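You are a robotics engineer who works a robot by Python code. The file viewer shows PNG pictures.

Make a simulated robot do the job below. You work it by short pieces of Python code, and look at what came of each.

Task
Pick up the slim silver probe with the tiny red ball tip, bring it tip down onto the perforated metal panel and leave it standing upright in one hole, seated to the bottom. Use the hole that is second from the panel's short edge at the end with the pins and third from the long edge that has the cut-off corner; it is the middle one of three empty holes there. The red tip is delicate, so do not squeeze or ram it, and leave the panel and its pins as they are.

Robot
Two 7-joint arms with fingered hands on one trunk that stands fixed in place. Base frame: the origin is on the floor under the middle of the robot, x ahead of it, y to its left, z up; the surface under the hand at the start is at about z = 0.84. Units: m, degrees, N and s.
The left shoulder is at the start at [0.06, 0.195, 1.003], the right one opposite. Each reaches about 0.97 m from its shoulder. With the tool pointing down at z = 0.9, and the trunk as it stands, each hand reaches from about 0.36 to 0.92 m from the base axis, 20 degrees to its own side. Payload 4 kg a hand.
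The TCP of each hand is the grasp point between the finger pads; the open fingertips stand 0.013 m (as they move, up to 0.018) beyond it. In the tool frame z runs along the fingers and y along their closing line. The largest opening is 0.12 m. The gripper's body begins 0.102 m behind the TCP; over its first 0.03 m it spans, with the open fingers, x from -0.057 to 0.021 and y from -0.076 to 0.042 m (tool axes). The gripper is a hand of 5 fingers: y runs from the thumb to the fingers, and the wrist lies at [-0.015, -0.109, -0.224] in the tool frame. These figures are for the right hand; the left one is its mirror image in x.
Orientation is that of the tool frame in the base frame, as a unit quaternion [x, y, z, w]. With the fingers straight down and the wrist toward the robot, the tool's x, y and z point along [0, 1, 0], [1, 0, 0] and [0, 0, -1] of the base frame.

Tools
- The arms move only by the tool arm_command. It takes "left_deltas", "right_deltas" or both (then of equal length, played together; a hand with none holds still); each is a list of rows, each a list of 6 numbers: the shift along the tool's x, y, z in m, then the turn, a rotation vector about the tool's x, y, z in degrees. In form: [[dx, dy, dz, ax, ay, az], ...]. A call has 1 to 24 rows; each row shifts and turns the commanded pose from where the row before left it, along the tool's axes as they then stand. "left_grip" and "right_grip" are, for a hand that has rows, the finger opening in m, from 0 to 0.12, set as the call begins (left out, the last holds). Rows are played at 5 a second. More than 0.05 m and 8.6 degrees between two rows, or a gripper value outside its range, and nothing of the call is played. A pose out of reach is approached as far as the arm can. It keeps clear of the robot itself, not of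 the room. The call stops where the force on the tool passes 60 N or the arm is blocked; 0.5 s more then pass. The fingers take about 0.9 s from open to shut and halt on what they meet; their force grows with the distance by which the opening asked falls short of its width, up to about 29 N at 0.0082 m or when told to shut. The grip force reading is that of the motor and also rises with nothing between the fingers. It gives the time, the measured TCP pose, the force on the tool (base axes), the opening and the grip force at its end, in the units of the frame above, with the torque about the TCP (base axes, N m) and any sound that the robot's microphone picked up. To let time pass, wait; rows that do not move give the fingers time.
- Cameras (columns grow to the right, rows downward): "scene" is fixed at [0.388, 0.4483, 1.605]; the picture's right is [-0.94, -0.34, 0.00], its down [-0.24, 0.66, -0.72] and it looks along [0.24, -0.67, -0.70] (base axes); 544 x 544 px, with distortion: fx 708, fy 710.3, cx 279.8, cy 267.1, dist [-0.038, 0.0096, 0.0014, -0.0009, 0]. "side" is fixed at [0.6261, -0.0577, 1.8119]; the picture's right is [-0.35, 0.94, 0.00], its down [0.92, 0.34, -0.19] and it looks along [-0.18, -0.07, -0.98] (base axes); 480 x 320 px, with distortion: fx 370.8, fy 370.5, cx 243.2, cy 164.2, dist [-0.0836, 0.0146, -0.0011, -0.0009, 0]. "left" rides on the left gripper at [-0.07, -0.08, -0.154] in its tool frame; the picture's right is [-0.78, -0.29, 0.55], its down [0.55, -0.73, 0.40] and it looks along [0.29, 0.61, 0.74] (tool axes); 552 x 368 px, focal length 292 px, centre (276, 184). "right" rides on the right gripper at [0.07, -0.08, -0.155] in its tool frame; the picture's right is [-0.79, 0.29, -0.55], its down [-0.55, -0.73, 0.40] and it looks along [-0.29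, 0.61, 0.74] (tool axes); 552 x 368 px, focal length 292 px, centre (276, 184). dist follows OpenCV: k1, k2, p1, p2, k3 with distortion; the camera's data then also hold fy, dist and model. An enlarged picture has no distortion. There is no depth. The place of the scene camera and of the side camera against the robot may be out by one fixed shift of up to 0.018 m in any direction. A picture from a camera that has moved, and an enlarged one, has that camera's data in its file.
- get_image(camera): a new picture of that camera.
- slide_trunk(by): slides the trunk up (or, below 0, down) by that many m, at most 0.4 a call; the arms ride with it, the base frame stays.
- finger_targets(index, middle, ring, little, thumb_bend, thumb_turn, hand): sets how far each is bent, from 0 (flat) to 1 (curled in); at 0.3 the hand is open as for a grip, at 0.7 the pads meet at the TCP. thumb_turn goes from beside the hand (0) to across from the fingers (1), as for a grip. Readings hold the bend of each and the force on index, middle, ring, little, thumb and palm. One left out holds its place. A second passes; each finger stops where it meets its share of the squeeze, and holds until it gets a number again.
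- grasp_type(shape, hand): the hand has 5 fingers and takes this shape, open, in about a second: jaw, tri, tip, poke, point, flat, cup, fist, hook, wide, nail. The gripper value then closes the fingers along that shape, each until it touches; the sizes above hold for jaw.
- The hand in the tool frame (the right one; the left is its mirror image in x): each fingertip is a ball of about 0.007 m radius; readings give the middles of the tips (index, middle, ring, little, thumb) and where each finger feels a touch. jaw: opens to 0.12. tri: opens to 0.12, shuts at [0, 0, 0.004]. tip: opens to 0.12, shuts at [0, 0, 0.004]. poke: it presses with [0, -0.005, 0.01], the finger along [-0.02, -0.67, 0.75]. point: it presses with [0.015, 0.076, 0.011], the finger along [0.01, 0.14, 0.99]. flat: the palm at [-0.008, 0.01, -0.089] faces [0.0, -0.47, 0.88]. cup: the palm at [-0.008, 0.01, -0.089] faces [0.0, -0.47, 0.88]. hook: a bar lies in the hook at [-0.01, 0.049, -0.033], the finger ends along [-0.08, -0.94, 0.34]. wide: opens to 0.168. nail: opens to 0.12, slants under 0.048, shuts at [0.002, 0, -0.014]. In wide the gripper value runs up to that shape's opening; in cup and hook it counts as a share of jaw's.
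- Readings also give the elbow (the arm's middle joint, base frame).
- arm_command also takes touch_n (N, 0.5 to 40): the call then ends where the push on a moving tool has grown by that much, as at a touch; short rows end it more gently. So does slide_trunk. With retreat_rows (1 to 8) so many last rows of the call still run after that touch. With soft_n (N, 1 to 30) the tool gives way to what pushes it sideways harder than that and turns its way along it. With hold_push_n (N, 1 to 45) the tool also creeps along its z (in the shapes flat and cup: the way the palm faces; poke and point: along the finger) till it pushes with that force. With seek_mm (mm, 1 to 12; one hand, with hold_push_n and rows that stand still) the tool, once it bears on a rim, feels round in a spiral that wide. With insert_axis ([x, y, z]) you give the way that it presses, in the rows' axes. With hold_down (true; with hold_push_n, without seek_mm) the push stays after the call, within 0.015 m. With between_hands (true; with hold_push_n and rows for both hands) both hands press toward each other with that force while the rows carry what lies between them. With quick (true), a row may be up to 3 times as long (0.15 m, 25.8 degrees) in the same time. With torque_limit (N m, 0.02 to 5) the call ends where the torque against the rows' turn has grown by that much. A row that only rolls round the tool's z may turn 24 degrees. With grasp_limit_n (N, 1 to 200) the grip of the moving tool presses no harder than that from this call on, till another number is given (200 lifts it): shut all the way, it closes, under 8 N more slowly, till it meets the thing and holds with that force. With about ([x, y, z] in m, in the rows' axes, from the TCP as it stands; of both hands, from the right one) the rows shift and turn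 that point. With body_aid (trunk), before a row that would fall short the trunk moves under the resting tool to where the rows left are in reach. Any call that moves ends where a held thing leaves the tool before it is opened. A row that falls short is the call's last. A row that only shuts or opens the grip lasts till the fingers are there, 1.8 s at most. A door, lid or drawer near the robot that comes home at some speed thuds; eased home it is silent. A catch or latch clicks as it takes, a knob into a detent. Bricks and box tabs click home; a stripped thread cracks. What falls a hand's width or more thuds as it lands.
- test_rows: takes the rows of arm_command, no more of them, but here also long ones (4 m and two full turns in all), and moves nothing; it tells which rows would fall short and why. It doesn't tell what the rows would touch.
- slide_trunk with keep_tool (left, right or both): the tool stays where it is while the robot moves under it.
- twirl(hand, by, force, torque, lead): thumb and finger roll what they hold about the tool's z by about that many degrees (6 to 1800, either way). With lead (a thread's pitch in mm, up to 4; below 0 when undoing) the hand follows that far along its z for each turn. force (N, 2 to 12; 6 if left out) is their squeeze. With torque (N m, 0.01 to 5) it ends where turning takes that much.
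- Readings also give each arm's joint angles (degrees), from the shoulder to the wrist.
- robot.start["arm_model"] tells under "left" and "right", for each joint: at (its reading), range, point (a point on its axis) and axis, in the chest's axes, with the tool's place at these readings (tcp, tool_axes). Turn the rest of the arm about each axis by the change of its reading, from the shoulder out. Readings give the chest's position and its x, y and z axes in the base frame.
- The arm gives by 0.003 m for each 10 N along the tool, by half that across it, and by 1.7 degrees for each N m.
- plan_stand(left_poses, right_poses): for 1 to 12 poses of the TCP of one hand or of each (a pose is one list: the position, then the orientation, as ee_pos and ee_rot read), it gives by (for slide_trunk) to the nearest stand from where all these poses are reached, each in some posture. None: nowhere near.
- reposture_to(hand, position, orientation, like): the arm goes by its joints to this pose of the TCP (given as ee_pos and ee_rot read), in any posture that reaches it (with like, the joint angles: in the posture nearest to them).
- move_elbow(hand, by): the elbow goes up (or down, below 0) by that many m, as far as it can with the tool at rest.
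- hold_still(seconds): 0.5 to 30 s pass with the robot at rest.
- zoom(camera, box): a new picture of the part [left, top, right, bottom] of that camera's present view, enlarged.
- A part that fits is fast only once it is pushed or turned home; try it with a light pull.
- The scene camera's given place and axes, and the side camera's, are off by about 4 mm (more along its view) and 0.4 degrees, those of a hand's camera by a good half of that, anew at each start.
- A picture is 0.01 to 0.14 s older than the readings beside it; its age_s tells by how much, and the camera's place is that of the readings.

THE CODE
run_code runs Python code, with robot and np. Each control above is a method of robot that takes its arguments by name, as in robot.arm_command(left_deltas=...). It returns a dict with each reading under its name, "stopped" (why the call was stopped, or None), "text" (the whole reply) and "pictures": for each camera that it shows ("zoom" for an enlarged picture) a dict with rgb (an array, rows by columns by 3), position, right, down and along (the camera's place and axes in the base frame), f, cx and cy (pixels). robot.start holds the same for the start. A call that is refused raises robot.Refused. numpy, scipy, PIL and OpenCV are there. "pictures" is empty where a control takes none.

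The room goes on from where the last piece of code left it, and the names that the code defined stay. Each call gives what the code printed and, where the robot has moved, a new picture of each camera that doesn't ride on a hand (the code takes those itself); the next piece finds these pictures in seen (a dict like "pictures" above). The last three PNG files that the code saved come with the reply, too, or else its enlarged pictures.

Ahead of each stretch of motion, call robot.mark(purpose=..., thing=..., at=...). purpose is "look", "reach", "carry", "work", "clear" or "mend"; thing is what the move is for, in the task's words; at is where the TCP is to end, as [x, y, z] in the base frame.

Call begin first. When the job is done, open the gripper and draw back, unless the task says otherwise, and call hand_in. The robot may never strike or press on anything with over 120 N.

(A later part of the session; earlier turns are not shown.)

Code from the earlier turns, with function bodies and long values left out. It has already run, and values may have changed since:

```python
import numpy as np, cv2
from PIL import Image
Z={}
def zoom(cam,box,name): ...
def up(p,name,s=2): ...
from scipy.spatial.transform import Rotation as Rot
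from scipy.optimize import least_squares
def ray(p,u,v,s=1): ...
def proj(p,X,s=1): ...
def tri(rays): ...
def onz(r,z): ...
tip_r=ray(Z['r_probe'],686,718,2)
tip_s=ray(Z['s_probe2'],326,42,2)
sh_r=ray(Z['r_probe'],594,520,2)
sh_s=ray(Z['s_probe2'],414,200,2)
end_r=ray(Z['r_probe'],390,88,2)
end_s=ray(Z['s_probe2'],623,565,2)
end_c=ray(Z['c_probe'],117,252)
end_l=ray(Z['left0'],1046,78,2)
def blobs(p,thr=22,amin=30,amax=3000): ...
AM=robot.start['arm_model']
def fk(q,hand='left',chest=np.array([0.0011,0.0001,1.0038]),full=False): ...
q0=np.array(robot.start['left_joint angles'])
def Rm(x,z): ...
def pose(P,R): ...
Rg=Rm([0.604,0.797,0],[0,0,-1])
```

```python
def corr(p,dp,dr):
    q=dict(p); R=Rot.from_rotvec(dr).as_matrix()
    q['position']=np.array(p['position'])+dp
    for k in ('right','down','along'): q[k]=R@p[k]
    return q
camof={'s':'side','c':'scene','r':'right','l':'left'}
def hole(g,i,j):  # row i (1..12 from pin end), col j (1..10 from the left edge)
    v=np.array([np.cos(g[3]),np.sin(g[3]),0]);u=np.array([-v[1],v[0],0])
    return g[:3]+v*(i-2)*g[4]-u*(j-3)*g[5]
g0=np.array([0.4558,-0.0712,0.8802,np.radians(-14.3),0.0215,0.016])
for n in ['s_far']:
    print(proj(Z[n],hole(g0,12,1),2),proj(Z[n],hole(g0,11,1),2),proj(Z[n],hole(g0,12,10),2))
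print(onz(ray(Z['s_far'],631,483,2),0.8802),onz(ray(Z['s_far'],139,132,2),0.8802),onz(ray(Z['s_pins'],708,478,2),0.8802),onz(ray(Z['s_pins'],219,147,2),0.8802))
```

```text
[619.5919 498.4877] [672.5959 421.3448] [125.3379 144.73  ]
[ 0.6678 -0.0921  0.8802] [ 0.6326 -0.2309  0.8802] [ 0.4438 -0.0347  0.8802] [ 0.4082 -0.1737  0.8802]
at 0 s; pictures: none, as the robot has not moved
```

```python
g0=np.array([0.4558,-0.0712,0.8802,np.radians(-14.37),0.02102,0.01593])
pins={(2,1)}|{(2,j) for j in range(5,11)}|{(3,j) for j in range(1,7)}
obs=[]
def match(n,g,thr,tol,amin=30,amax=900):
    b=np.array(blobs(Z[n],thr=thr,amin=amin,amax=amax)); out=[]
    for i in range(1,13):
        for j in range(1,11):
            if (i,j) in pins: continue
            uv=proj(Z[n],hole(g,i,j)); d=np.linalg.norm(b[:,:2]-uv,axis=1);k=d.argmin()
            if d[k]<tol: out.append((n,(i,j),b[k,:2]))
    print(n,len(out)); return out
obs+=match('s_pins',g0,60,4)+match('s_far',g0,50,4)+match('c_pins',g0,30,7)+match('c_mid',g0,30,6)
gr=g0.copy(); gr[:3]+=[-0.006,0.011,0.008]
print(proj(Z['r_panel'],hole(gr,12,1),2),proj(Z['r_panel'],hole(gr,12,10),2))
obs+=match('r_panel',gr,30,7)
def P2(u,v): return np.array([(u+.5)/2-.5,(v+.5)/2-.5])
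obs.append(('l_edge',(12,1),P2(1070,532)))
pts_obs=[('r_probe',0,P2(686,718)),('s_probe2',0,P2(326,42)),('r_probe',1,P2(594,520)),('s_probe2',1,P2(414,200)),
 ('r_probe',2,P2(390,88)),('s_probe2',2,P2(623,565)),('c_probe',2,np.array([117,252.])),('l_edge',2,P2(981,170)),
 ('s_far',3,P2(546,602)),('l_edge',3,P2(985,512)),('r_panel',3,P2(241,115)),
 ('s_all',4,P2(127,423)),('r_panel',4,P2(624,485)),('s_all',5,P2(158,299)),('r_panel',5,P2(549,656)),('s_all',6,P2(15,492)),('r_panel',6,P2(783,440))]
X0=np.array([[0.737,-0.245,0.851],[0.756,-0.221,0.851],[0.796,-0.167,0.851],[0.70,-0.08,0.85],[0.66,-0.27,0.85],[0.55,-0.29,0.85],[0.74,-0.32,0.85]])
cams=['side','scene','right','left']
def unpack(x):
    g=x[:6];sh=x[6:9];C={c:(x[9+6*i:12+6*i]+(sh if i<2 else 0),x[12+6*i:15+6*i]) for i,c in enumerate(cams)}
    return g,sh,C,x[33:].reshape(-1,3)
def res(x):
    g,sh,C,X=unpack(x);r=[]
    PC={n:corr(Z[n],*C[camof[n[0]]]) for n in set([o[0] for o in obs+pts_obs])}
    for n,ij,uv in obs: r+=list((proj(PC[n],hole(g,*ij))-uv)/0.7)
    for n,k,uv in pts_obs: r+=list((proj(PC[n],X[k])-uv)/1.0)
    r+=list(sh/0.010)
    for i,c in enumerate(cams):
        s=1 if i<2 else 0.6
        r+=list(x[9+6*i:12+6*i]/(0.0027*s))+list(x[12+6*i:15+6*i]/np.radians(0.25*s))
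    r+=[(X[1,2]-X[2,2])/0.0003,(X[0,2]-X[2,2])/0.0005]+[(X[k,2]-(X[2,2]-0.002))/0.001 for k in (3,4,5,6)]
    return np.array(r)
x0=np.concatenate([gr,[-0.006,0.011,0.008],np.zeros(24),X0.ravel()])
S=least_squares(res,x0,loss='soft_l1',x_scale=0.001)
G,SH,CC,XX=unpack(S.x)
print('rms',np.sqrt(np.mean(S.fun**2)),G,np.degrees(G[3]),SH);print(CC);print(XX)
cov=np.linalg.inv(S.jac.T@S.jac);print(np.sqrt(np.diag(cov))[[0,1,2,39,40,41]])
print('len',np.linalg.norm(XX[0]-XX[2]),np.linalg.norm(XX[1]-XX[2]),(XX[0]-XX[2])/np.linalg.norm(XX[0]-XX[2]))
```

```text
s_pins 34
s_far 45
c_pins 30
c_mid 46
[122.3174  76.4843] [473.1182 412.7494]
r_panel 45
rms 0.4366001906940728 [ 0.4522 -0.0619  0.8864 -0.2495  0.0209  0.0159] -14.293677389623182 [-0.0039  0.0033  0.    ]
{'side': (array([-0.0043,  0.0054,  0.0021]), array([0.0038, 0.0005, 0.0006])), 'scene': (array([-0.0037,  0.0016, -0.002 ]), array([ 0.0017, -0.0022, -0.0004])), 'right': (array([ 0.    , -0.0005, -0.0009]), array([-0.0015,  0.0012, -0.0016])), 'left': (array([0.0001, 0.0004, 0.0009]), array([-0.0006, -0.002 ,  0.001 ]))}
[[ 0.7364 -0.2468  0.8497]
 [ 0.7546 -0.2231  0.8498]
 [ 0.7957 -0.169   0.8497]
 [ 0.6978 -0.0933  0.8474]
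 [ 0.6515 -0.2738  0.8477]
 [ 0.582  -0.285   0.8476]
 [ 0.7075 -0.3167  0.8478]]
[0.0014 0.0015 0.0028 0.0024 0.0017 0.003 ]
len 0.09791137240876302 0.06798985868822031 [-0.6063 -0.7952  0.0001]
at 0 s; pictures: none, as the robot has not moved
```

```python
def CP(p,cam): return corr(p,*CC[cam])
def gam(p,name,s=2,g=0.45,crop=None):
    a=p['rgb'].astype(float)/255
    if crop: a=a[crop[1]:crop[3],crop[0]:crop[2]]
    im=Image.fromarray((a**g*255).astype(np.uint8)); im.resize((im.width*s,im.height*s),Image.BICUBIC).save(name+'.png')
p=zoom('side',[172,208,202,228],'s_h1'); gam(p,'s_h1',g=0.5)
p=zoom('side',[205,228,235,248],'s_h2'); gam(p,'s_h2',g=0.5)
p=zoom('side',[248,155,278,175],'s_h3'); gam(p,'s_h3',g=0.5)
def cur(r,hand='left'): return np.array(r[hand+'_ee_pos']),Rot.from_quat(r[hand+'_ee_rot']).as_matrix()
def rows_from(P,R,poses):
    rows=[]
    for P2_,R2 in poses:
        d=R.T@(np.array(P2_)-P); a=np.degrees(Rot.from_matrix(R.T@R2).as_rotvec())
        rows.append([float(x) for x in list(d)+list(a)]); P=np.array(P2_);R=R2
    return rows
Pc,Rc=cur(robot.start)
dirp=(XX[0]-XX[2])/np.linalg.norm(XX[0]-XX[2]); dirp[2]=0
Rg=Rm(-dirp,[0,0,-1])
gp=XX[2]+dirp*0.010
for lean in (0,2,4,5,6,7,8):
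    R=Rg@Rot.from_rotvec([np.radians(-lean),0,0]).as_matrix()
    T=gp-R@np.array([-0.002,0,-0.010])
    w=T+R@np.array([0.015,-0.109,-0.224])
    print(lean,np.linalg.norm(w-[0.06,0.195,1.004]),robot.test_rows(left_deltas=rows_from(Pc,Rc,[(T+[0,0,0.04],R),(T,R)]))['text'])
```

```text
s_h1 (320, 480, 3) {'position': array([ 0.6261, -0.0577,  1.8119]), 'right': array([-0.3494,  0.937 ,  0.    ]), 'down': array([ 0.9204,  0.3432, -0.1873]), 'along': array([-0.1755, -0.0654, -0.9823]), 'f': 5470.9, 'cx': 1072.5, 'cy': -638.2, 'age_s': 0.049}
s_h2 (320, 480, 3) {'position': array([ 0.6261, -0.0577,  1.8119]), 'right': array([-0.3494,  0.937 ,  0.    ]), 'down': array([ 0.9204,  0.3432, -0.1873]), 'along': array([-0.1755, -0.0654, -0.9823]), 'f': 5470.9, 'cx': 583.6, 'cy': -934.5, 'age_s': 0.049}
s_h3 (320, 480, 3) {'position': array([ 0.6261, -0.0577,  1.8119]), 'right': array([-0.3494,  0.937 ,  0.    ]), 'down': array([ 0.9204,  0.3432, -0.1873]), 'along': array([-0.1755, -0.0654, -0.9823]), 'f': 5470.9, 'cx': -52.6, 'cy': 147.7, 'age_s': 0.049}
0 0.7182010996977615 every row is in reach
left fingertips at the last pose, as now bent (base frame): [[0.84, -0.22, 0.835], [0.85, -0.206, 0.836], [0.861, -0.193, 0.841], [0.871, -0.182, 0.859], [0.737, -0.134, 0.838]]
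2 0.7107027477130923 every row is in reach
left fingertips at the last pose, as now bent (base frame): [[0.84, -0.22, 0.838], [0.85, -0.207, 0.838], [0.861, -0.194, 0.843], [0.871, -0.182, 0.861], [0.737, -0.134, 0.836]]
4 0.7033430833057651 every row is in reach
left fingertips at the last pose, as now bent (base frame): [[0.84, -0.22, 0.84], [0.851, -0.207, 0.84], [0.861, -0.194, 0.845], [0.87, -0.182, 0.863], [0.738, -0.134, 0.834]]
5 0.6997194718037881 every row is in reach
left fingertips at the last pose, as now bent (base frame): [[0.841, -0.221, 0.841], [0.851, -0.207, 0.842], [0.862, -0.194, 0.847], [0.87, -0.182, 0.865], [0.738, -0.135, 0.833]]
6 0.6961356121449369 every row is in reach
left fingertips at the last pose, as now bent (base frame): [[0.841, -0.221, 0.843], [0.851, -0.207, 0.843], [0.862, -0.194, 0.848], [0.87, -0.181, 0.866], [0.738, -0.135, 0.831]]
7 0.6925932215117064 every row is in reach
left fingertips at the last pose, as now bent (base frame): [[0.841, -0.221, 0.844], [0.851, -0.207, 0.844], [0.862, -0.194, 0.849], [0.87, -0.181, 0.867], [0.738, -0.135, 0.83]]
8 0.6890940267387585 every row is in reach
left fingertips at the last pose, as now bent (base frame): [[0.841, -0.221, 0.845], [0.851, -0.207, 0.845], [0.862, -0.194, 0.85], [0.87, -0.181, 0.868], [0.739, -0.135, 0.829]]
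at 0 s; pictures: scene, side, s_h1.png, s_h2.png, s_h3.png
```

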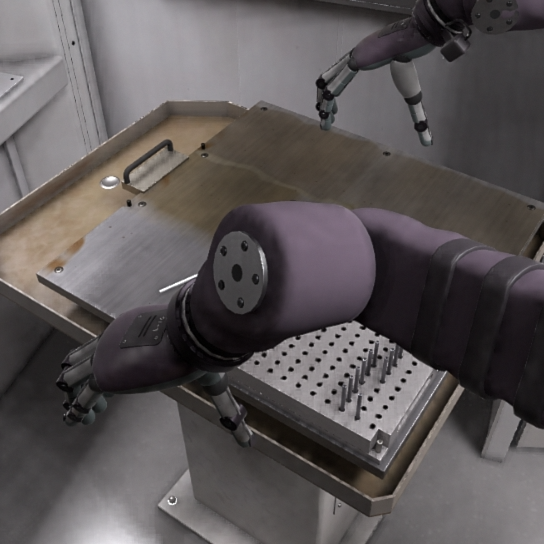

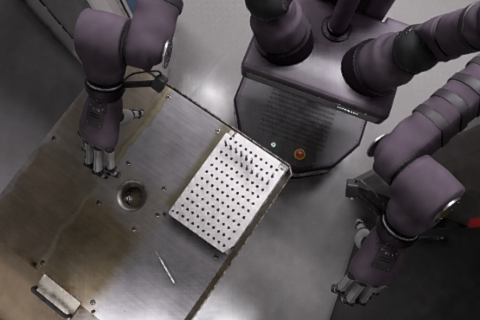

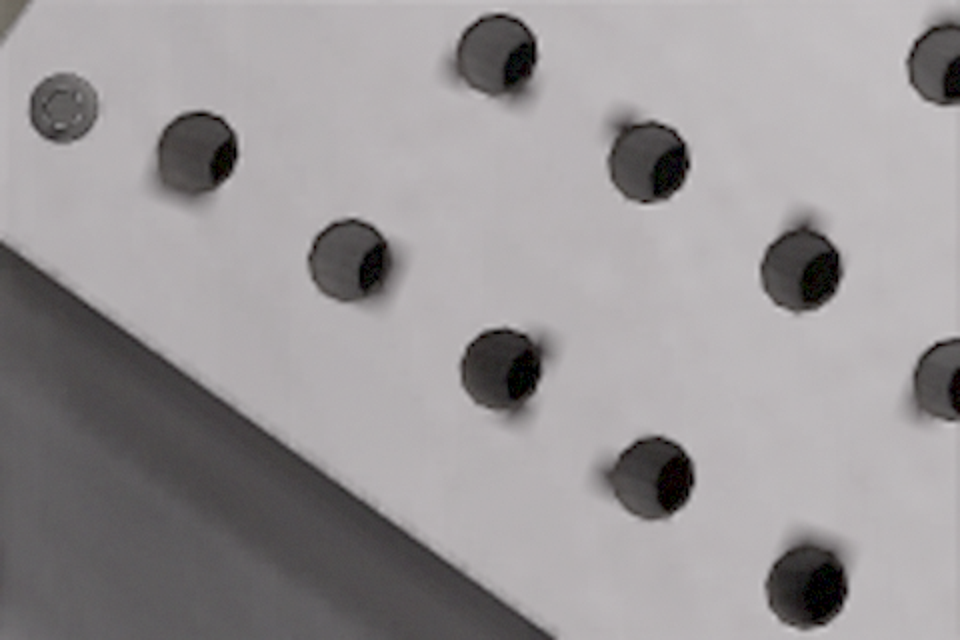

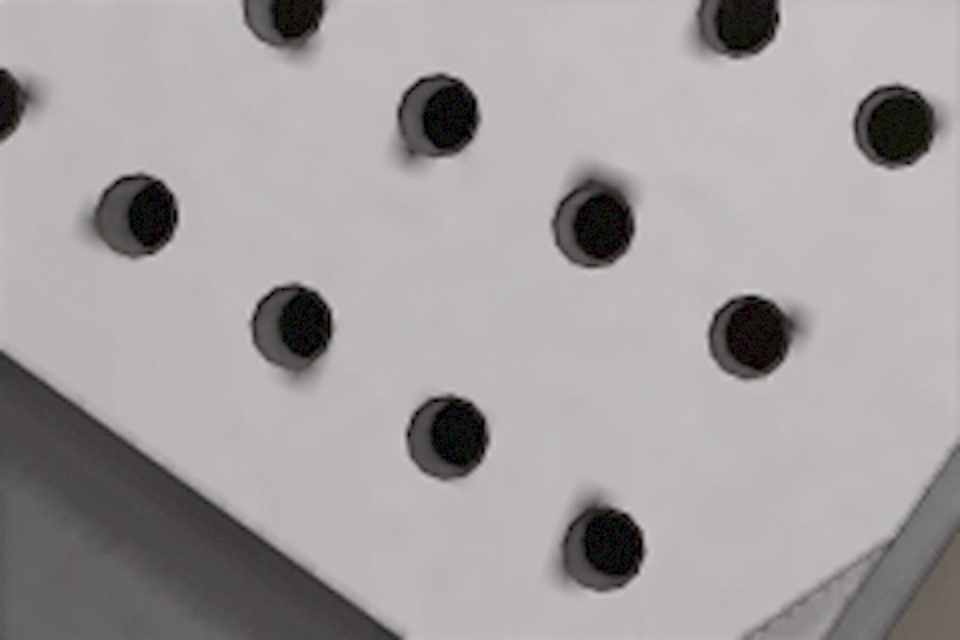

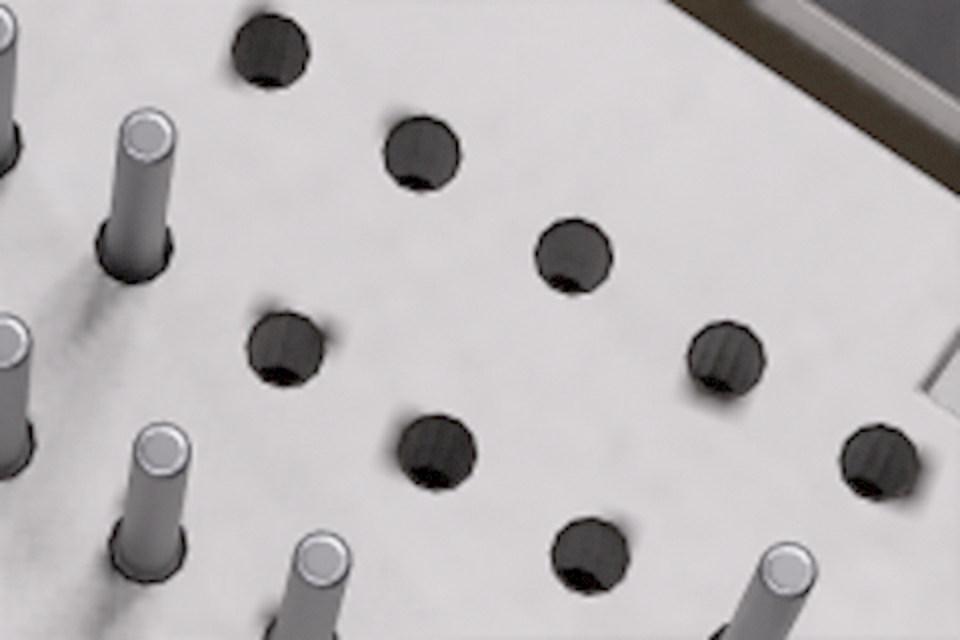

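```python
for j4 in [100,120,135,147]:
    q=q0.copy();q[3]=j4;P,T,pts=fk(q,full=True);print(j4,np.linalg.norm(pts[5]-pts[1]))
from scipy.spatial.transform import Slerp
def interp(P,R,P2_,R2,n,ease=False):
    s=Slerp([0,1],Rot.from_matrix([R,R2])); out=[]
    for k in range(1,n+1):
        t=k/n
        if ease: t=t*t*(3-2*t)
        out.append((np.array(P)*(1-t)+np.array(P2_)*t,s(t).as_matrix()))
    return out
Rgl=Rg@Rot.from_rotvec([np.radians(-3),0,0]).as_matrix()
Tg=gp-Rgl@np.array([-0.002,0,-0.010])
H=G[:3].copy()
def Rins(h): return Rm([0,0,1],[np.cos(np.radians(h)),np.sin(np.radians(h)),0])
for h in (-60,-50,-40,-30,-20,-14,20,40):
    Ri=Rins(h)
    Ti=H+[0,0,0.06]-Ri@np.array([0,0,-0.01])
    ps=[(Tg+[0,0,0.04],Rgl),(Tg,Rgl),(Tg+[0,0,0.06],Rgl)]+interp(Tg+[0,0,0.06],Rgl,Ti+[0,0,0.10],Ri,6)+[(Ti+[0,0,0.04],Ri),(Ti,Ri)]
    w=Ti+Ri@np.array([0.015,-0.109,-0.224]); cam=Ti+Ri@np.array([-0.07,-0.08,-0.154])
    print(h,w,cam,np.linalg.norm(w-[0.06,0.195,1.004]),robot.test_rows(left_deltas=rows_from(Pc,Rc,ps))['text'].split('left fingertips')[0])
sp=CP(Z['s_pins'],'side')
for uv in [(848,420),(873,525),(200,0),(800,635)]: print(onz(ray(sp,*uv,2),0.84))
```

```text
100 0.54885508613782
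120 0.4602638770170824
135 0.3847128661569824
147 0.3197163816001704
-60 [0.4396 0.1779 0.9614] [0.4495 0.1028 0.8764] 0.38238258260812447 every row is in reach

-50 [0.3982 0.1721 0.9614] [0.4209 0.0998 0.8764] 0.3416061721133525 every row is in reach

-40 [0.3584 0.1591 0.9614] [0.3933 0.0919 0.8764] 0.3035048975796235 every row is in reach

-30 [0.3214 0.1395 0.9614] [0.3675 0.0793 0.8764] 0.2706004709498086 left hand would fall short: row 9, 10, 11 (row 9: joint 4, 5 at its end (1 is at the shoulder); short by 0.043 m and 12.0 degrees; another posture of the arm reaches the last pose; with body_aid the robot looks for a place from which the rows are in reach)

-20 [0.2884 0.1137 0.9614] [0.3443 0.0625 0.8764] 0.24616444597162634 left hand would fall short: row 9, 10, 11 (row 9: joint 4 at its end (1 is at the shoulder); short by 0.051 m and 15.0 degrees; another posture of the arm reaches the last pose; with body_aid the robot looks for a place from which the rows are in reach)

-14 [0.2709 0.0956 0.9614] [0.3319 0.0505 0.8764] 0.23705369109585542 left hand would fall short: row 9, 10, 11 (row 9: joint 4 at its end (1 is at the shoulder); short by 0.05 m and 14.0 degrees; the last pose is in reach with the trunk moved by 0.05 m; with body_aid the robot looks for a place from which the rows are in reach)

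20 [ 0.2138 -0.0327  0.9614] [ 0.2895 -0.036   0.8764] 0.2780882330552213 left hand would fall short: row 9, 10, 11 (row 9: joint 4 at its end (1 is at the shoulder); short by 0.033 m and 8.0 degrees; another posture of the arm reaches the last pose; with body_aid the robot looks for a place from which the rows are in reach)

40 [ 0.2182 -0.116   0.9614] [ 0.2905 -0.0932  0.8764] 0.35152362690922145 every row is in reach

[0.4043 0.0034 0.84  ]
[0.4274 0.0181 0.84  ]
[ 0.359  -0.1884  0.84  ]
[0.46   0.0101 0.84  ]
at 0 s; pictures: scene, side
```

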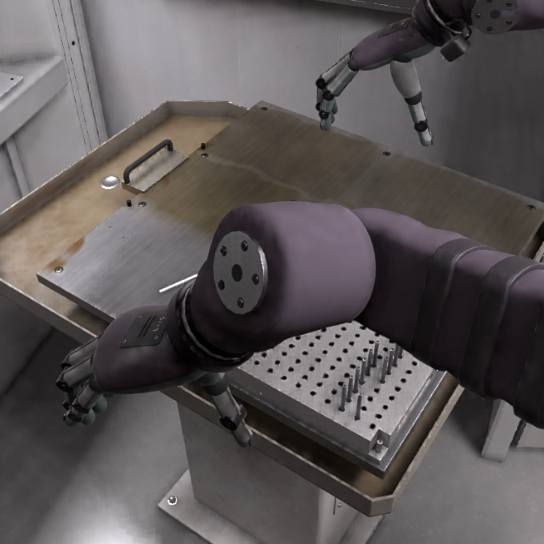

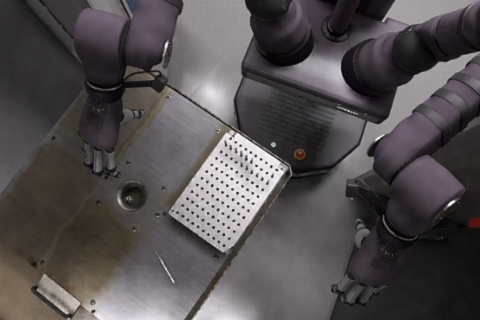

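```python
for by in (0.0,0.12,0.16):
  for h in (-45,-35,-25,-14):
    Ri=Rins(h)
    Ti=H+[0,0,0.06-by]-Ri@np.array([0,0,-0.01])
    ps=[(Tg+[0,0,0.04],Rgl),(Tg,Rgl),(Tg+[0,0,0.03],Rgl)]+interp(Tg+[0,0,0.03],Rgl,Ti+[0,0,0.10],Ri,8)+[(Ti+[0,0,0.04],Ri),(Ti,Ri),(Ti+[0,0,0.05]-Ri[:,2]*0.02,Ri)]
    print(by,h,robot.test_rows(left_deltas=rows_from(Pc,Rc,ps))['text'].split('left fingertips')[0].strip())
rng=np.array(AM['left']['range'])
def ik(P,R,qi,dz=0,w=0.002):
    def f(q):
        p,T=fk(q,chest=np.array([0.0011,0.0001,1.0038+dz]))
        return np.concatenate([(p-P)*100,Rot.from_matrix(R.T@T).as_rotvec()*30,(q-qi)*w])
    s=least_squares(f,np.clip(qi,rng[:,0]+.1,rng[:,1]-.1),bounds=(rng[:,0],rng[:,1]));return s.x,np.linalg.norm(s.fun[:6])
for by,h in ((0,-50),(0.16,-25)):
    q=q0.copy()
    for P_,R_ in interp(Pc,Rc,Tg,Rgl,8): q,e=ik(P_,R_,q)
    print('grasp',q.round(0),e)
    Ri=Rins(h);Ti=H+[0,0,0.06]-Ri@np.array([0,0,-0.01])
    for P_,R_ in interp(Tg+[0,0,0.03+by],Rgl,Ti+[0,0,0.1],Ri,10)+[(Ti,Ri)]:
        q,e=ik(P_,R_,q,by); print(q.round(0),round(e,3),fk(q,chest=np.array([0,0,1.004+by]),full=True)[2][3])
```

```text
0.0 -45 every row is in reach
0.0 -35 left hand would fall short: row 11, 12, 13, 14 (row 11: joint 4, 5 at its end (1 is at the shoulder); short by 0.021 m and 6.0 degrees; another posture of the arm reaches the last pose; with body_aid the robot looks for a place from which the rows are in reach)
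0.0 -25 left hand would fall short: row 10, 11, 12, 13, 14 (row 10: the arm would meet the other arm; short by 0.011 m and 3.0 degrees; another posture of the arm reaches the last pose; with body_aid the robot looks for a place from which the rows are in reach)
0.0 -14 left hand would fall short: row 11, 12, 13, 14 (row 11: joint 4 at its end (1 is at the shoulder); short by 0.048 m and 13.0 degrees; the last pose is in reach with the trunk moved by -0.1 m; with body_aid the robot looks for a place from which the rows are in reach)
0.12 -45 every row is in reach
0.12 -35 left hand would fall short: row 14 (row 14: joint 4, 7 at its end (1 is at the shoulder); short by 0.022 m and 0.0 degrees; another posture of the arm reaches the last pose; with body_aid the robot looks for a place from which the rows are in reach)
0.12 -25 left hand would fall short: row 11, 12, 13, 14 (row 11: the arm would meet the other arm; short by 0.043 m and 14.0 degrees; another posture of the arm reaches the last pose; with body_aid the robot looks for a place from which the rows are in reach)
0.12 -14 left hand would fall short: row 11, 12, 13, 14 (row 11: the arm would meet the robot's body; short by 0.043 m and 13.0 degrees; another posture of the arm reaches the last pose; with body_aid the robot looks for a place from which the rows are in reach)
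0.16 -45 every row is in reach
0.16 -35 every row is in reach
0.16 -25 left hand would fall short: row 11, 12, 13, 14 (row 11: joint 4, 6 at its end (1 is at the shoulder); short by 0.022 m and 7.0 degrees; another posture of the arm reaches the last pose; with body_aid the robot looks for a place from which the rows are in reach)
0.16 -14 left hand would fall short: row 11, 12, 13, 14 (row 11: the arm would meet the other arm; short by 0.029 m and 9.0 degrees; another posture of the arm reaches the last pose; with body_aid the robot looks for a place from which the rows are in reach)
grasp [-19.  77.  28.  42. -52.  39.  10.] 0.001921611320730249
[-21.  59.  14.  72. -55.  19.  18.] 0.002 [0.3545 0.1309 1.1883]
[-36.  50.  -9.  89. -44.  -3.  12.] 0.002 [0.3004 0.1062 1.2476]
[-45.  45. -20. 102. -35. -19.  -2.] 0.001 [0.2615 0.0998 1.2787]
[-48.  40. -23. 113. -33. -31. -15.] 0.0 [0.2364 0.113  1.2996]
[-49.  35. -25. 122. -36. -42. -26.] 0.0 [0.2192 0.1338 1.3142]
[-49.  30. -27. 130. -42. -52. -35.] 0.0 [0.2066 0.1569 1.324 ]
[-48.  26. -28. 136. -50. -60. -44.] 0.0 [0.1966 0.1802 1.3303]
[-46.  23. -31. 141. -61. -67. -53.] 0.0 [0.1873 0.2031 1.3343]
[-44.  19. -33. 144. -73. -72. -60.] 0.0 [0.1773 0.2254 1.3367]
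[-42.  16. -36. 145. -85. -76. -67.] 0.0 [0.1655 0.2467 1.3381]
[-33.  33. -32. 146. -82. -86. -83.] 0.0 [0.2535 0.1929 1.3002]
grasp [-19.  77.  28.  42. -52.  39.  10.] 0.001921611320730249
[-23.  60.  10.  71. -56.  19.  22.] 0.002 [0.3537 0.1165 1.344 ]
[-44.  56. -20.  88. -40.  -4.  17.] 0.002 [0.2907 0.0586 1.3947]
[-58.  56. -35. 100. -27. -20.   4.] 0.001 [0.2419 0.0173 1.41  ]
[-66.  57. -42. 111. -18. -34.  -7.] 0.0 [ 0.2073 -0.0059  1.4154]
[-72.  58. -45. 120. -14. -48. -17.] 0.0 [ 0.1834 -0.0215  1.4155]
[-75.  60. -47. 129. -11. -62. -27.] 0.0 [ 0.1686 -0.0353  1.4101]
[-76.  63. -47. 136. -10. -76. -35.] 0.0 [ 0.1621 -0.0503  1.3982]
[-77.  67. -46. 142.  -9. -91. -44.] 0.0 [ 0.1628 -0.0674  1.3784]
[ -76.   73.  -46.  147.  -10. -106.  -52.] 0.0 [ 0.1687 -0.0864  1.3493]
[ -95.  118.  -55.  143.   26. -115.  -14.] 0.959 [ 0.0636 -0.1523  1.0947]
[ -90.  118.  -41.  134.   29. -115.  -29.] 1.413 [ 0.0855 -0.1499  1.0877]
at 0 s; pictures: scene, side
```

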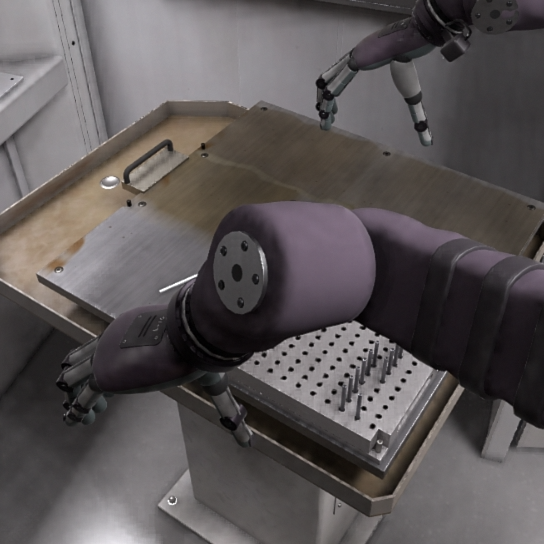

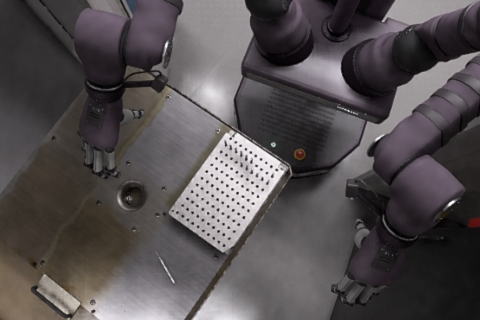

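```python
def show(r):
    print({k:v for k,v in r.items() if k.startswith('left') or k in('stopped','time','chest position')})
    extra=[l for l in r['text'].split('\n') if not l.startswith(('left_','right_','chest','time','trunk'))]
    print(extra)
def bez(P0,P1,P2_,R0,R1,n):
    s=Slerp([0,1],Rot.from_matrix([R0,R1]));out=[]
    for k in range(1,n+1):
        t=k/n; t=t*t*(3-2*t)
        out.append(((1-t)**2*P0+2*t*(1-t)*P1+t*t*P2_,s(min(1,t*1.1)).as_matrix()))
    return out
Th=Tg+[0,0,0.032]
robot.mark(purpose='reach',thing='slim silver probe',at=[float(a) for a in Tg])
r=robot.grasp_type(shape='nail',hand='left'); show(r)
Pc,Rc=cur(r)
ps=bez(Pc,np.array([0.76,-0.13,1.03]),Th,Rc,Rgl,18)
rows=rows_from(Pc,Rc,ps); print(np.linalg.norm(np.array(rows)[:,:3],axis=1).max())
print(robot.test_rows(left_deltas=rows)['text'])
r=robot.arm_command(left_deltas=rows,left_grip=0.015); show(r)
Pcmd,Rcmd=Th.copy(),Rgl.copy()
p=robot.get_image(camera='left')['pictures']['left'];Z['l_hov']=p;up(p,'l_hov')
p=zoom('right',[100,60,250,160],'r_hov');up(p,'r_hov')
p=zoom('scene',[110,220,230,340],'c_hov');up(p,'c_hov')
```

```text
{'stopped': None, 'time': 0.9, 'left_ee_pos': [0.589, 0.1558, 1.0849], 'left_ee_rot': [0.707, 0.707, -0.001, 0.0], 'left_contact_force': [0.0, 0.4, -0.3], 'left_wrist_torque': [-0.02, 0.02, -0.04], 'left_finger_gap': 0.1198, 'left_grip_force': 0.0, 'left_shape': 'nail', 'left_bend': [0.3, 0.92, 0.92, 0.93, 0.3, 0.97], 'left_finger forces': [0.0, 0.0, 0.1, 0.0, 0.1, 0.0], 'left_fingertips': [[-0.0003, 0.067, 0.0054], [0.0083, -0.0073, -0.0536], [0.0242, -0.0111, -0.0602], [0.0397, -0.0121, -0.0677], [-0.0001, -0.0667, 0.0011]], 'left_joint angles': [-20.5, 6.6, 2.7, 107.0, -44.1, 45.0, 42.5], 'left_elbow': [0.1325, 0.2859, 1.3364], 'chest position': [0.0011, 0.0001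, 1.0038]}
[]
0.04065343715983021
every row is in reach
left fingertips at the last pose, as now bent (base frame): [[0.844, -0.216, 0.871], [0.788, -0.163, 0.926], [0.794, -0.148, 0.933], [0.802, -0.135, 0.939], [0.737, -0.135, 0.868]]
{'stopped': None, 'time': 5.7, 'left_ee_pos': [0.7902, -0.1736, 0.8716], 'left_ee_rot': [0.895, 0.445, 0.012, 0.022], 'left_contact_force': [0.5, 0.1, -0.2], 'left_wrist_torque': [0.01, -0.02, -0.06], 'left_finger_gap': 0.0153, 'left_grip_force': 0.1, 'left_shape': 'nail', 'left_bend': [0.72, 0.93, 0.95, 0.96, 0.53, 1.0], 'left_finger forces': [0.0, 0.0, 0.0, 0.1, 0.0, 0.1], 'left_fingertips': [[-0.002, 0.0153, -0.0123], [0.0089, -0.008, -0.0559], [0.0239, -0.0099, -0.066], [0.0378, -0.0105, -0.0733], [-0.0007, -0.0149, -0.0139]], 'left_joint angles': [-21.2, 73.9, 24.3, 41.5, -46.4, 41.4, 8.1], 'left_elbow': [0.3822, 0.084, 1.1124], "left joints allow a turn about the tool's z of": [10.0, -50.0], 'chest position': [0.0024, -0.0013, 1.0024]}
["left joints allow a turn about the tool's z of: [10.0, -50.0]"]
r_hov (368, 552, 3) {'position': array([ 0.4533, -0.2674,  1.2333]), 'right': array([ 0.2938, -0.7848,  0.5456]), 'down': array([-0.7352, -0.5503, -0.3958]), 'along': array([ 0.6109, -0.2848, -0.7387]), 'f': 1075.4, 'cx': 647.7, 'cy': 456.3, 'age_s': 0.03}
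c_hov (544, 544, 3) {'position': array([0.388 , 0.4483, 1.605 ]), 'right': array([-0.9415, -0.3371,  0.    ]), 'down': array([-0.2351,  0.6566, -0.7167]), 'along': array([ 0.2416, -0.6747, -0.6974]), 'f': 3201.5, 'cx': 768.9, 'cy': 214.1, 'age_s': 0.036}
at 6 s; pictures: scene, side, l_hov.png, r_hov.png, c_hov.png
```

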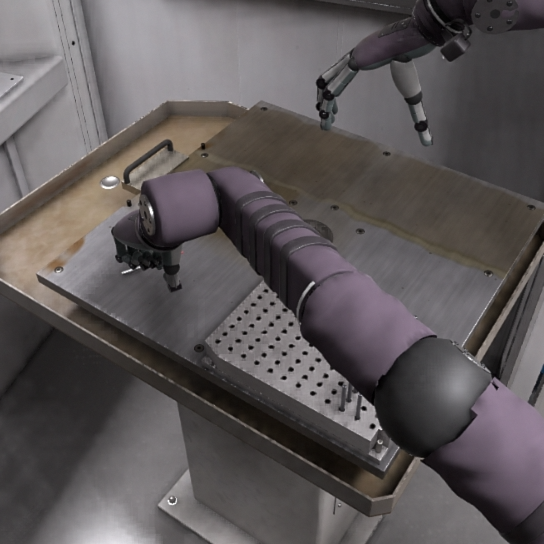

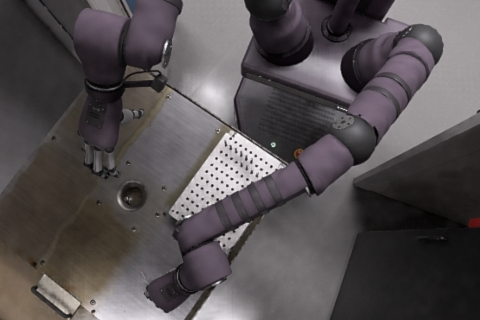

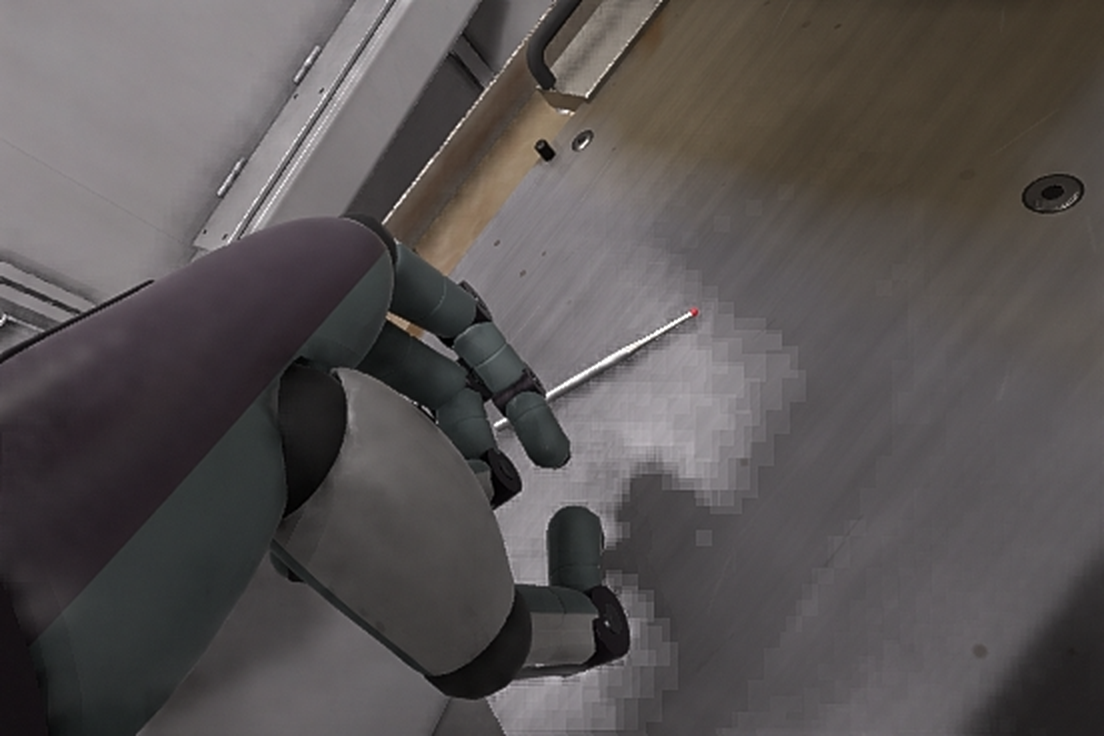

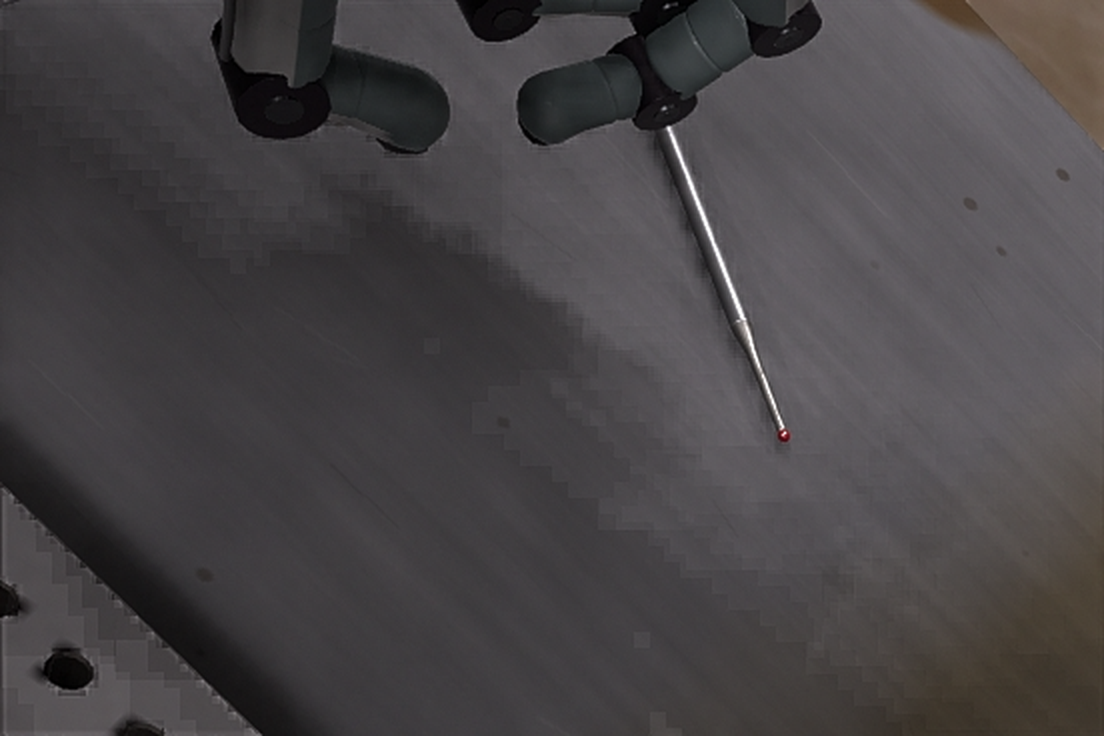

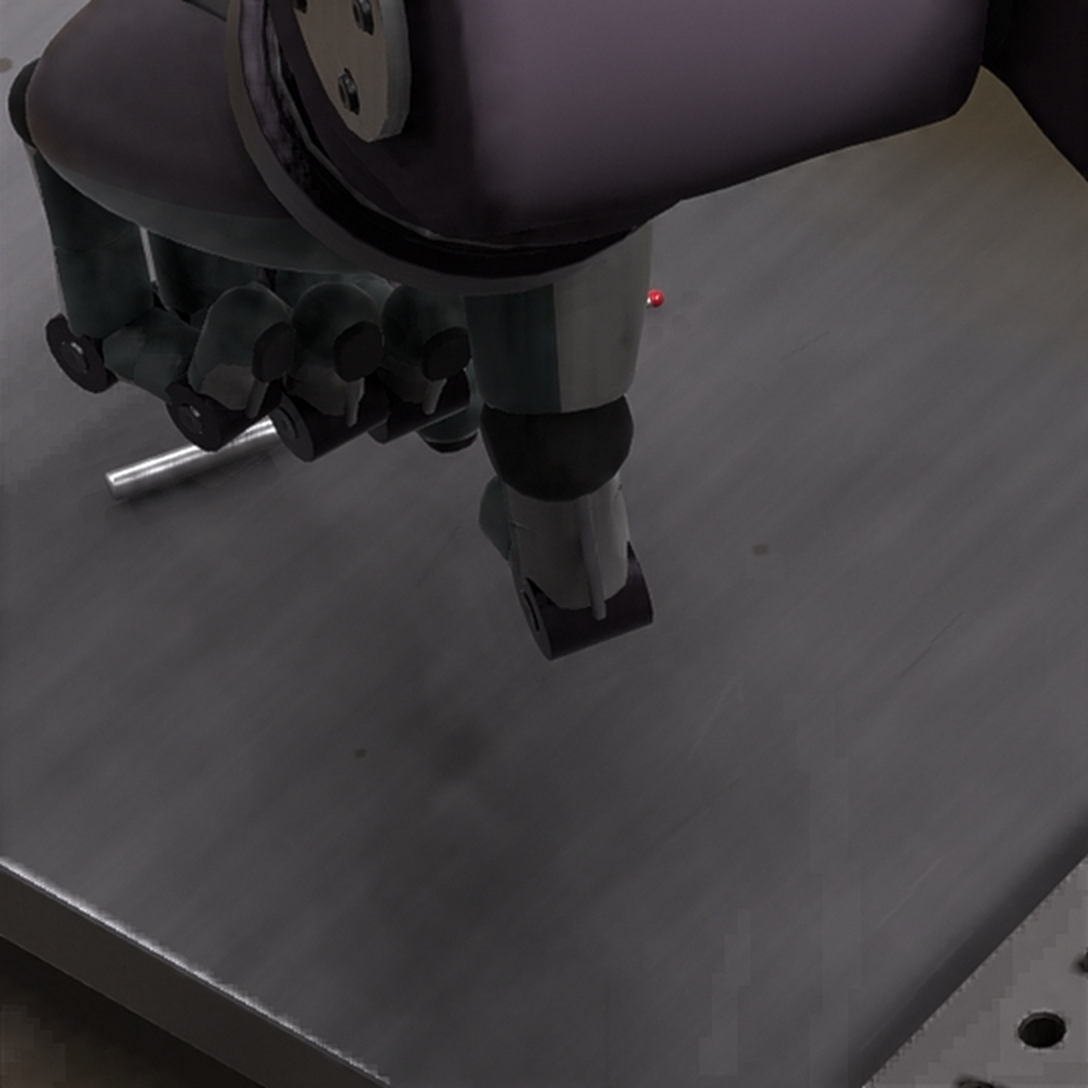

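```python
p=zoom('left',[230,140,365,230],'l_hov2');up(p,'l_hov2')
p=zoom('left',[240,200,360,320],'l_hov3');gam(p,'l_hov3',g=0.7)
p=zoom('right',[110,45,215,115],'r_hov2');gam(p,'r_hov2',g=0.7)
Pm,Rm_=cur(r); ft=np.array(r['left_fingertips'])
tipsW=Pm+ft@Rm_.T; print(tipsW)
for n,c in (('l_hov2','left'),('l_hov3','left'),('r_hov2','right'),('r_hov','right'),('c_hov','scene')):
    q=Z[n] if c=='left' else CP(Z[n],c)
    print(n,proj(q,XX[:3],2).round(0).tolist(),proj(q,tipsW[[0,4]],2).round(0).tolist())
```

```text
l_hov2 (368, 552, 3) {'position': array([ 0.6774, -0.1779,  1.0211]), 'right': array([-0.6838, -0.4642, -0.563 ]), 'down': array([-0.2359,  0.8708, -0.4314]), 'along': array([ 0.6905, -0.1621, -0.705 ]), 'f': 1194.9, 'cx': 188.1, 'cy': 179.9, 'age_s': 0.028}
l_hov3 (368, 552, 3) {'position': array([ 0.6774, -0.1779,  1.0211]), 'right': array([-0.6838, -0.4642, -0.563 ]), 'down': array([-0.2359,  0.8708, -0.4314]), 'along': array([ 0.6905, -0.1621, -0.705 ]), 'f': 896.2, 'cx': 202.4, 'cy': -49.1, 'age_s': 0.028}
r_hov2 (368, 552, 3) {'position': array([ 0.4533, -0.2674,  1.2333]), 'right': array([ 0.2938, -0.7848,  0.5456]), 'down': array([-0.7352, -0.5503, -0.3958]), 'along': array([ 0.6109, -0.2848, -0.7387]), 'f': 1536.3, 'cx': 872.7, 'cy': 730.7, 'age_s': 0.03}
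[[ 0.8007 -0.1841  0.8846]
 [ 0.7869 -0.1601  0.927 ]
 [ 0.794  -0.1467  0.9371]
 [ 0.8016 -0.135   0.9444]
 [ 0.7773 -0.1648  0.8847]]
l_hov2 [[1596.0, 359.0], [1227.0, 574.0], [512.0, 999.0]] [[315.0, 679.0], [410.0, 1043.0]]
l_hov3 [[1319.0, -99.0], [1043.0, 63.0], [506.0, 381.0]] [[359.0, 141.0], [430.0, 414.0]]
r_hov2 [[770.0, 987.0], [689.0, 812.0], [509.0, 427.0]] [[681.0, 321.0], [473.0, 316.0]]
r_hov [[612.0, 580.0], [556.0, 458.0], [430.0, 189.0]] [[550.0, 114.0], [405.0, 110.0]]
c_hov [[975.0, 421.0], [818.0, 489.0], [450.0, 650.0]] [[439.0, 429.0], [516.0, 543.0]]
at 6 s; pictures: l_hov2.png, l_hov3.png, r_hov2.png
```

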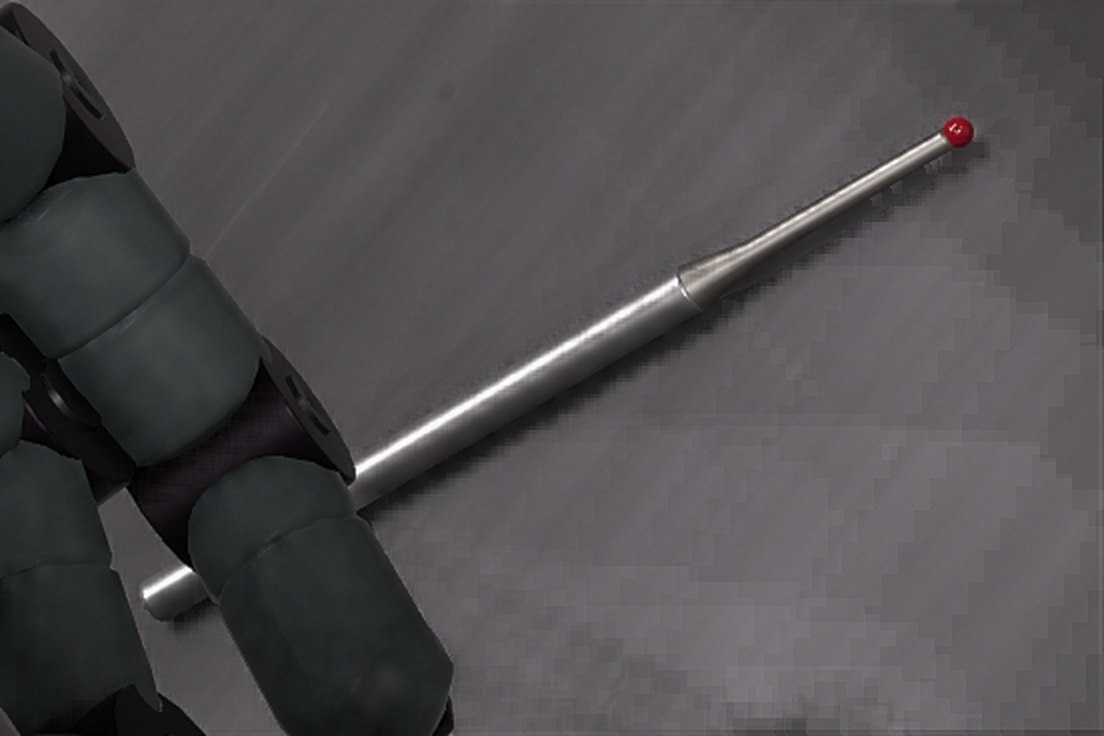

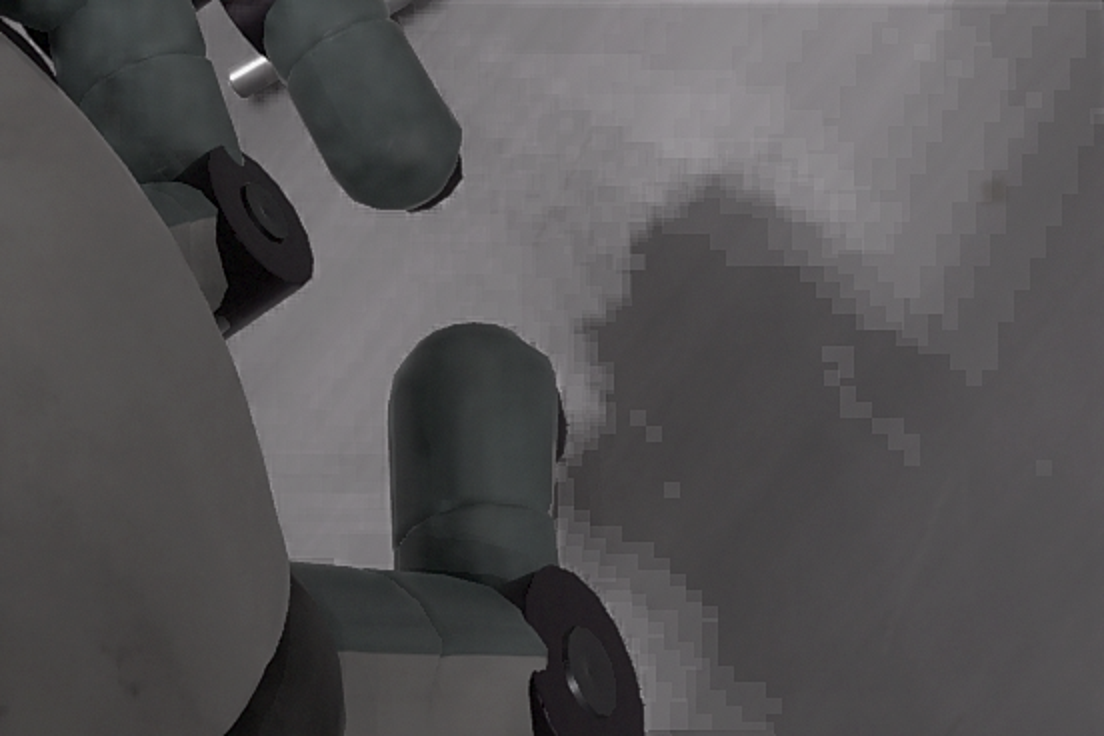

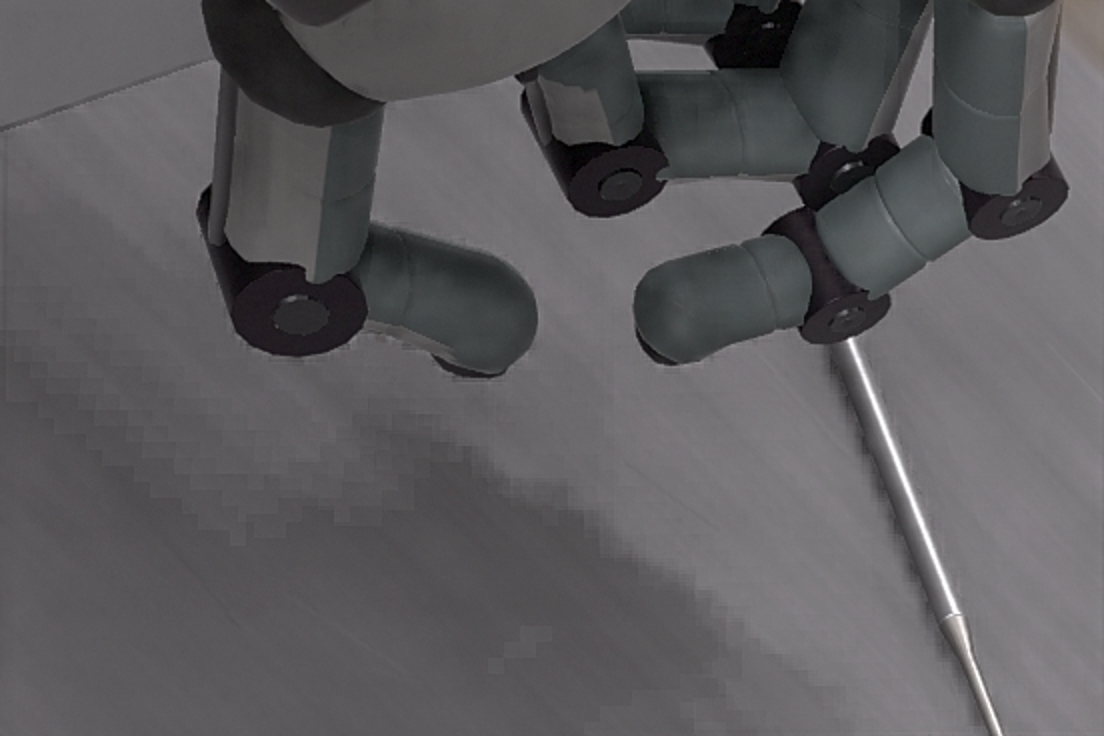

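```python
rl=lambda n,c,u,v: ray(CP(Z[n],c) if c!='left' else Z[n],u,v,2)
print('tip',tri([rl('l_hov2','left',958,132),rl('r_hov','right',783,435),rl('c_hov','scene',655,298)]))
print('sh',tri([rl('l_hov2','left',690,287),rl('r_hov','right',741,322)]))
print('end',tri([rl('l_hov2','left',152,604),rl('c_hov','scene',111,487)]))
r=robot.hold_still(seconds=1.0); print(r['time'],r['left_ee_pos'])
p=zoom('left',[230,140,365,230],'l_hov4');up(p,'l_hov4')
def redball(p):
    a=p['rgb'].astype(float); m=((a[...,0]-a[...,1])>45)&((a[...,0]-a[...,2])>30)&(a[...,0]>1.6*a[...,1])
    n,l,st,c=cv2.connectedComponentsWithStats(m.astype(np.uint8))
    if n<2: return None
    k=1+st[1:,4].argmax(); x,y,w,h,_=st[k]
    return np.array([x+(w-1)/2,y+(h-1)/2]),c[k],(w,h)
print(redball(Z['l_hov2']),redball(Z['l_hov4']))
```

```text
tip (array([ 0.7993, -0.257 ,  0.8471]), [0.0027, 0.0005, 0.0023])
sh (array([ 0.8159, -0.2347,  0.8496]), [0.002, 0.002])
end (array([ 0.8669, -0.1864,  0.8439]), [0.0027, 0.0027])
6.7 [0.7901, -0.1735, 0.8718]
l_hov4 (368, 552, 3) {'position': array([ 0.6775, -0.1779,  1.0214]), 'right': array([-0.684 , -0.4643, -0.5627]), 'down': array([-0.2362,  0.8707, -0.4314]), 'along': array([ 0.6902, -0.1621, -0.7053]), 'f': 1194.9, 'cx': 188.1, 'cy': 179.9, 'age_s': 0.033}
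(array([478.,  65.]), array([478.5509,  65.1317]), (np.int32(15), np.int32(15))) (array([479.,  66.]), array([479.1279,  65.75  ]), (np.int32(15), np.int32(15)))
at 7 s; pictures: scene, side, l_hov4.png
```

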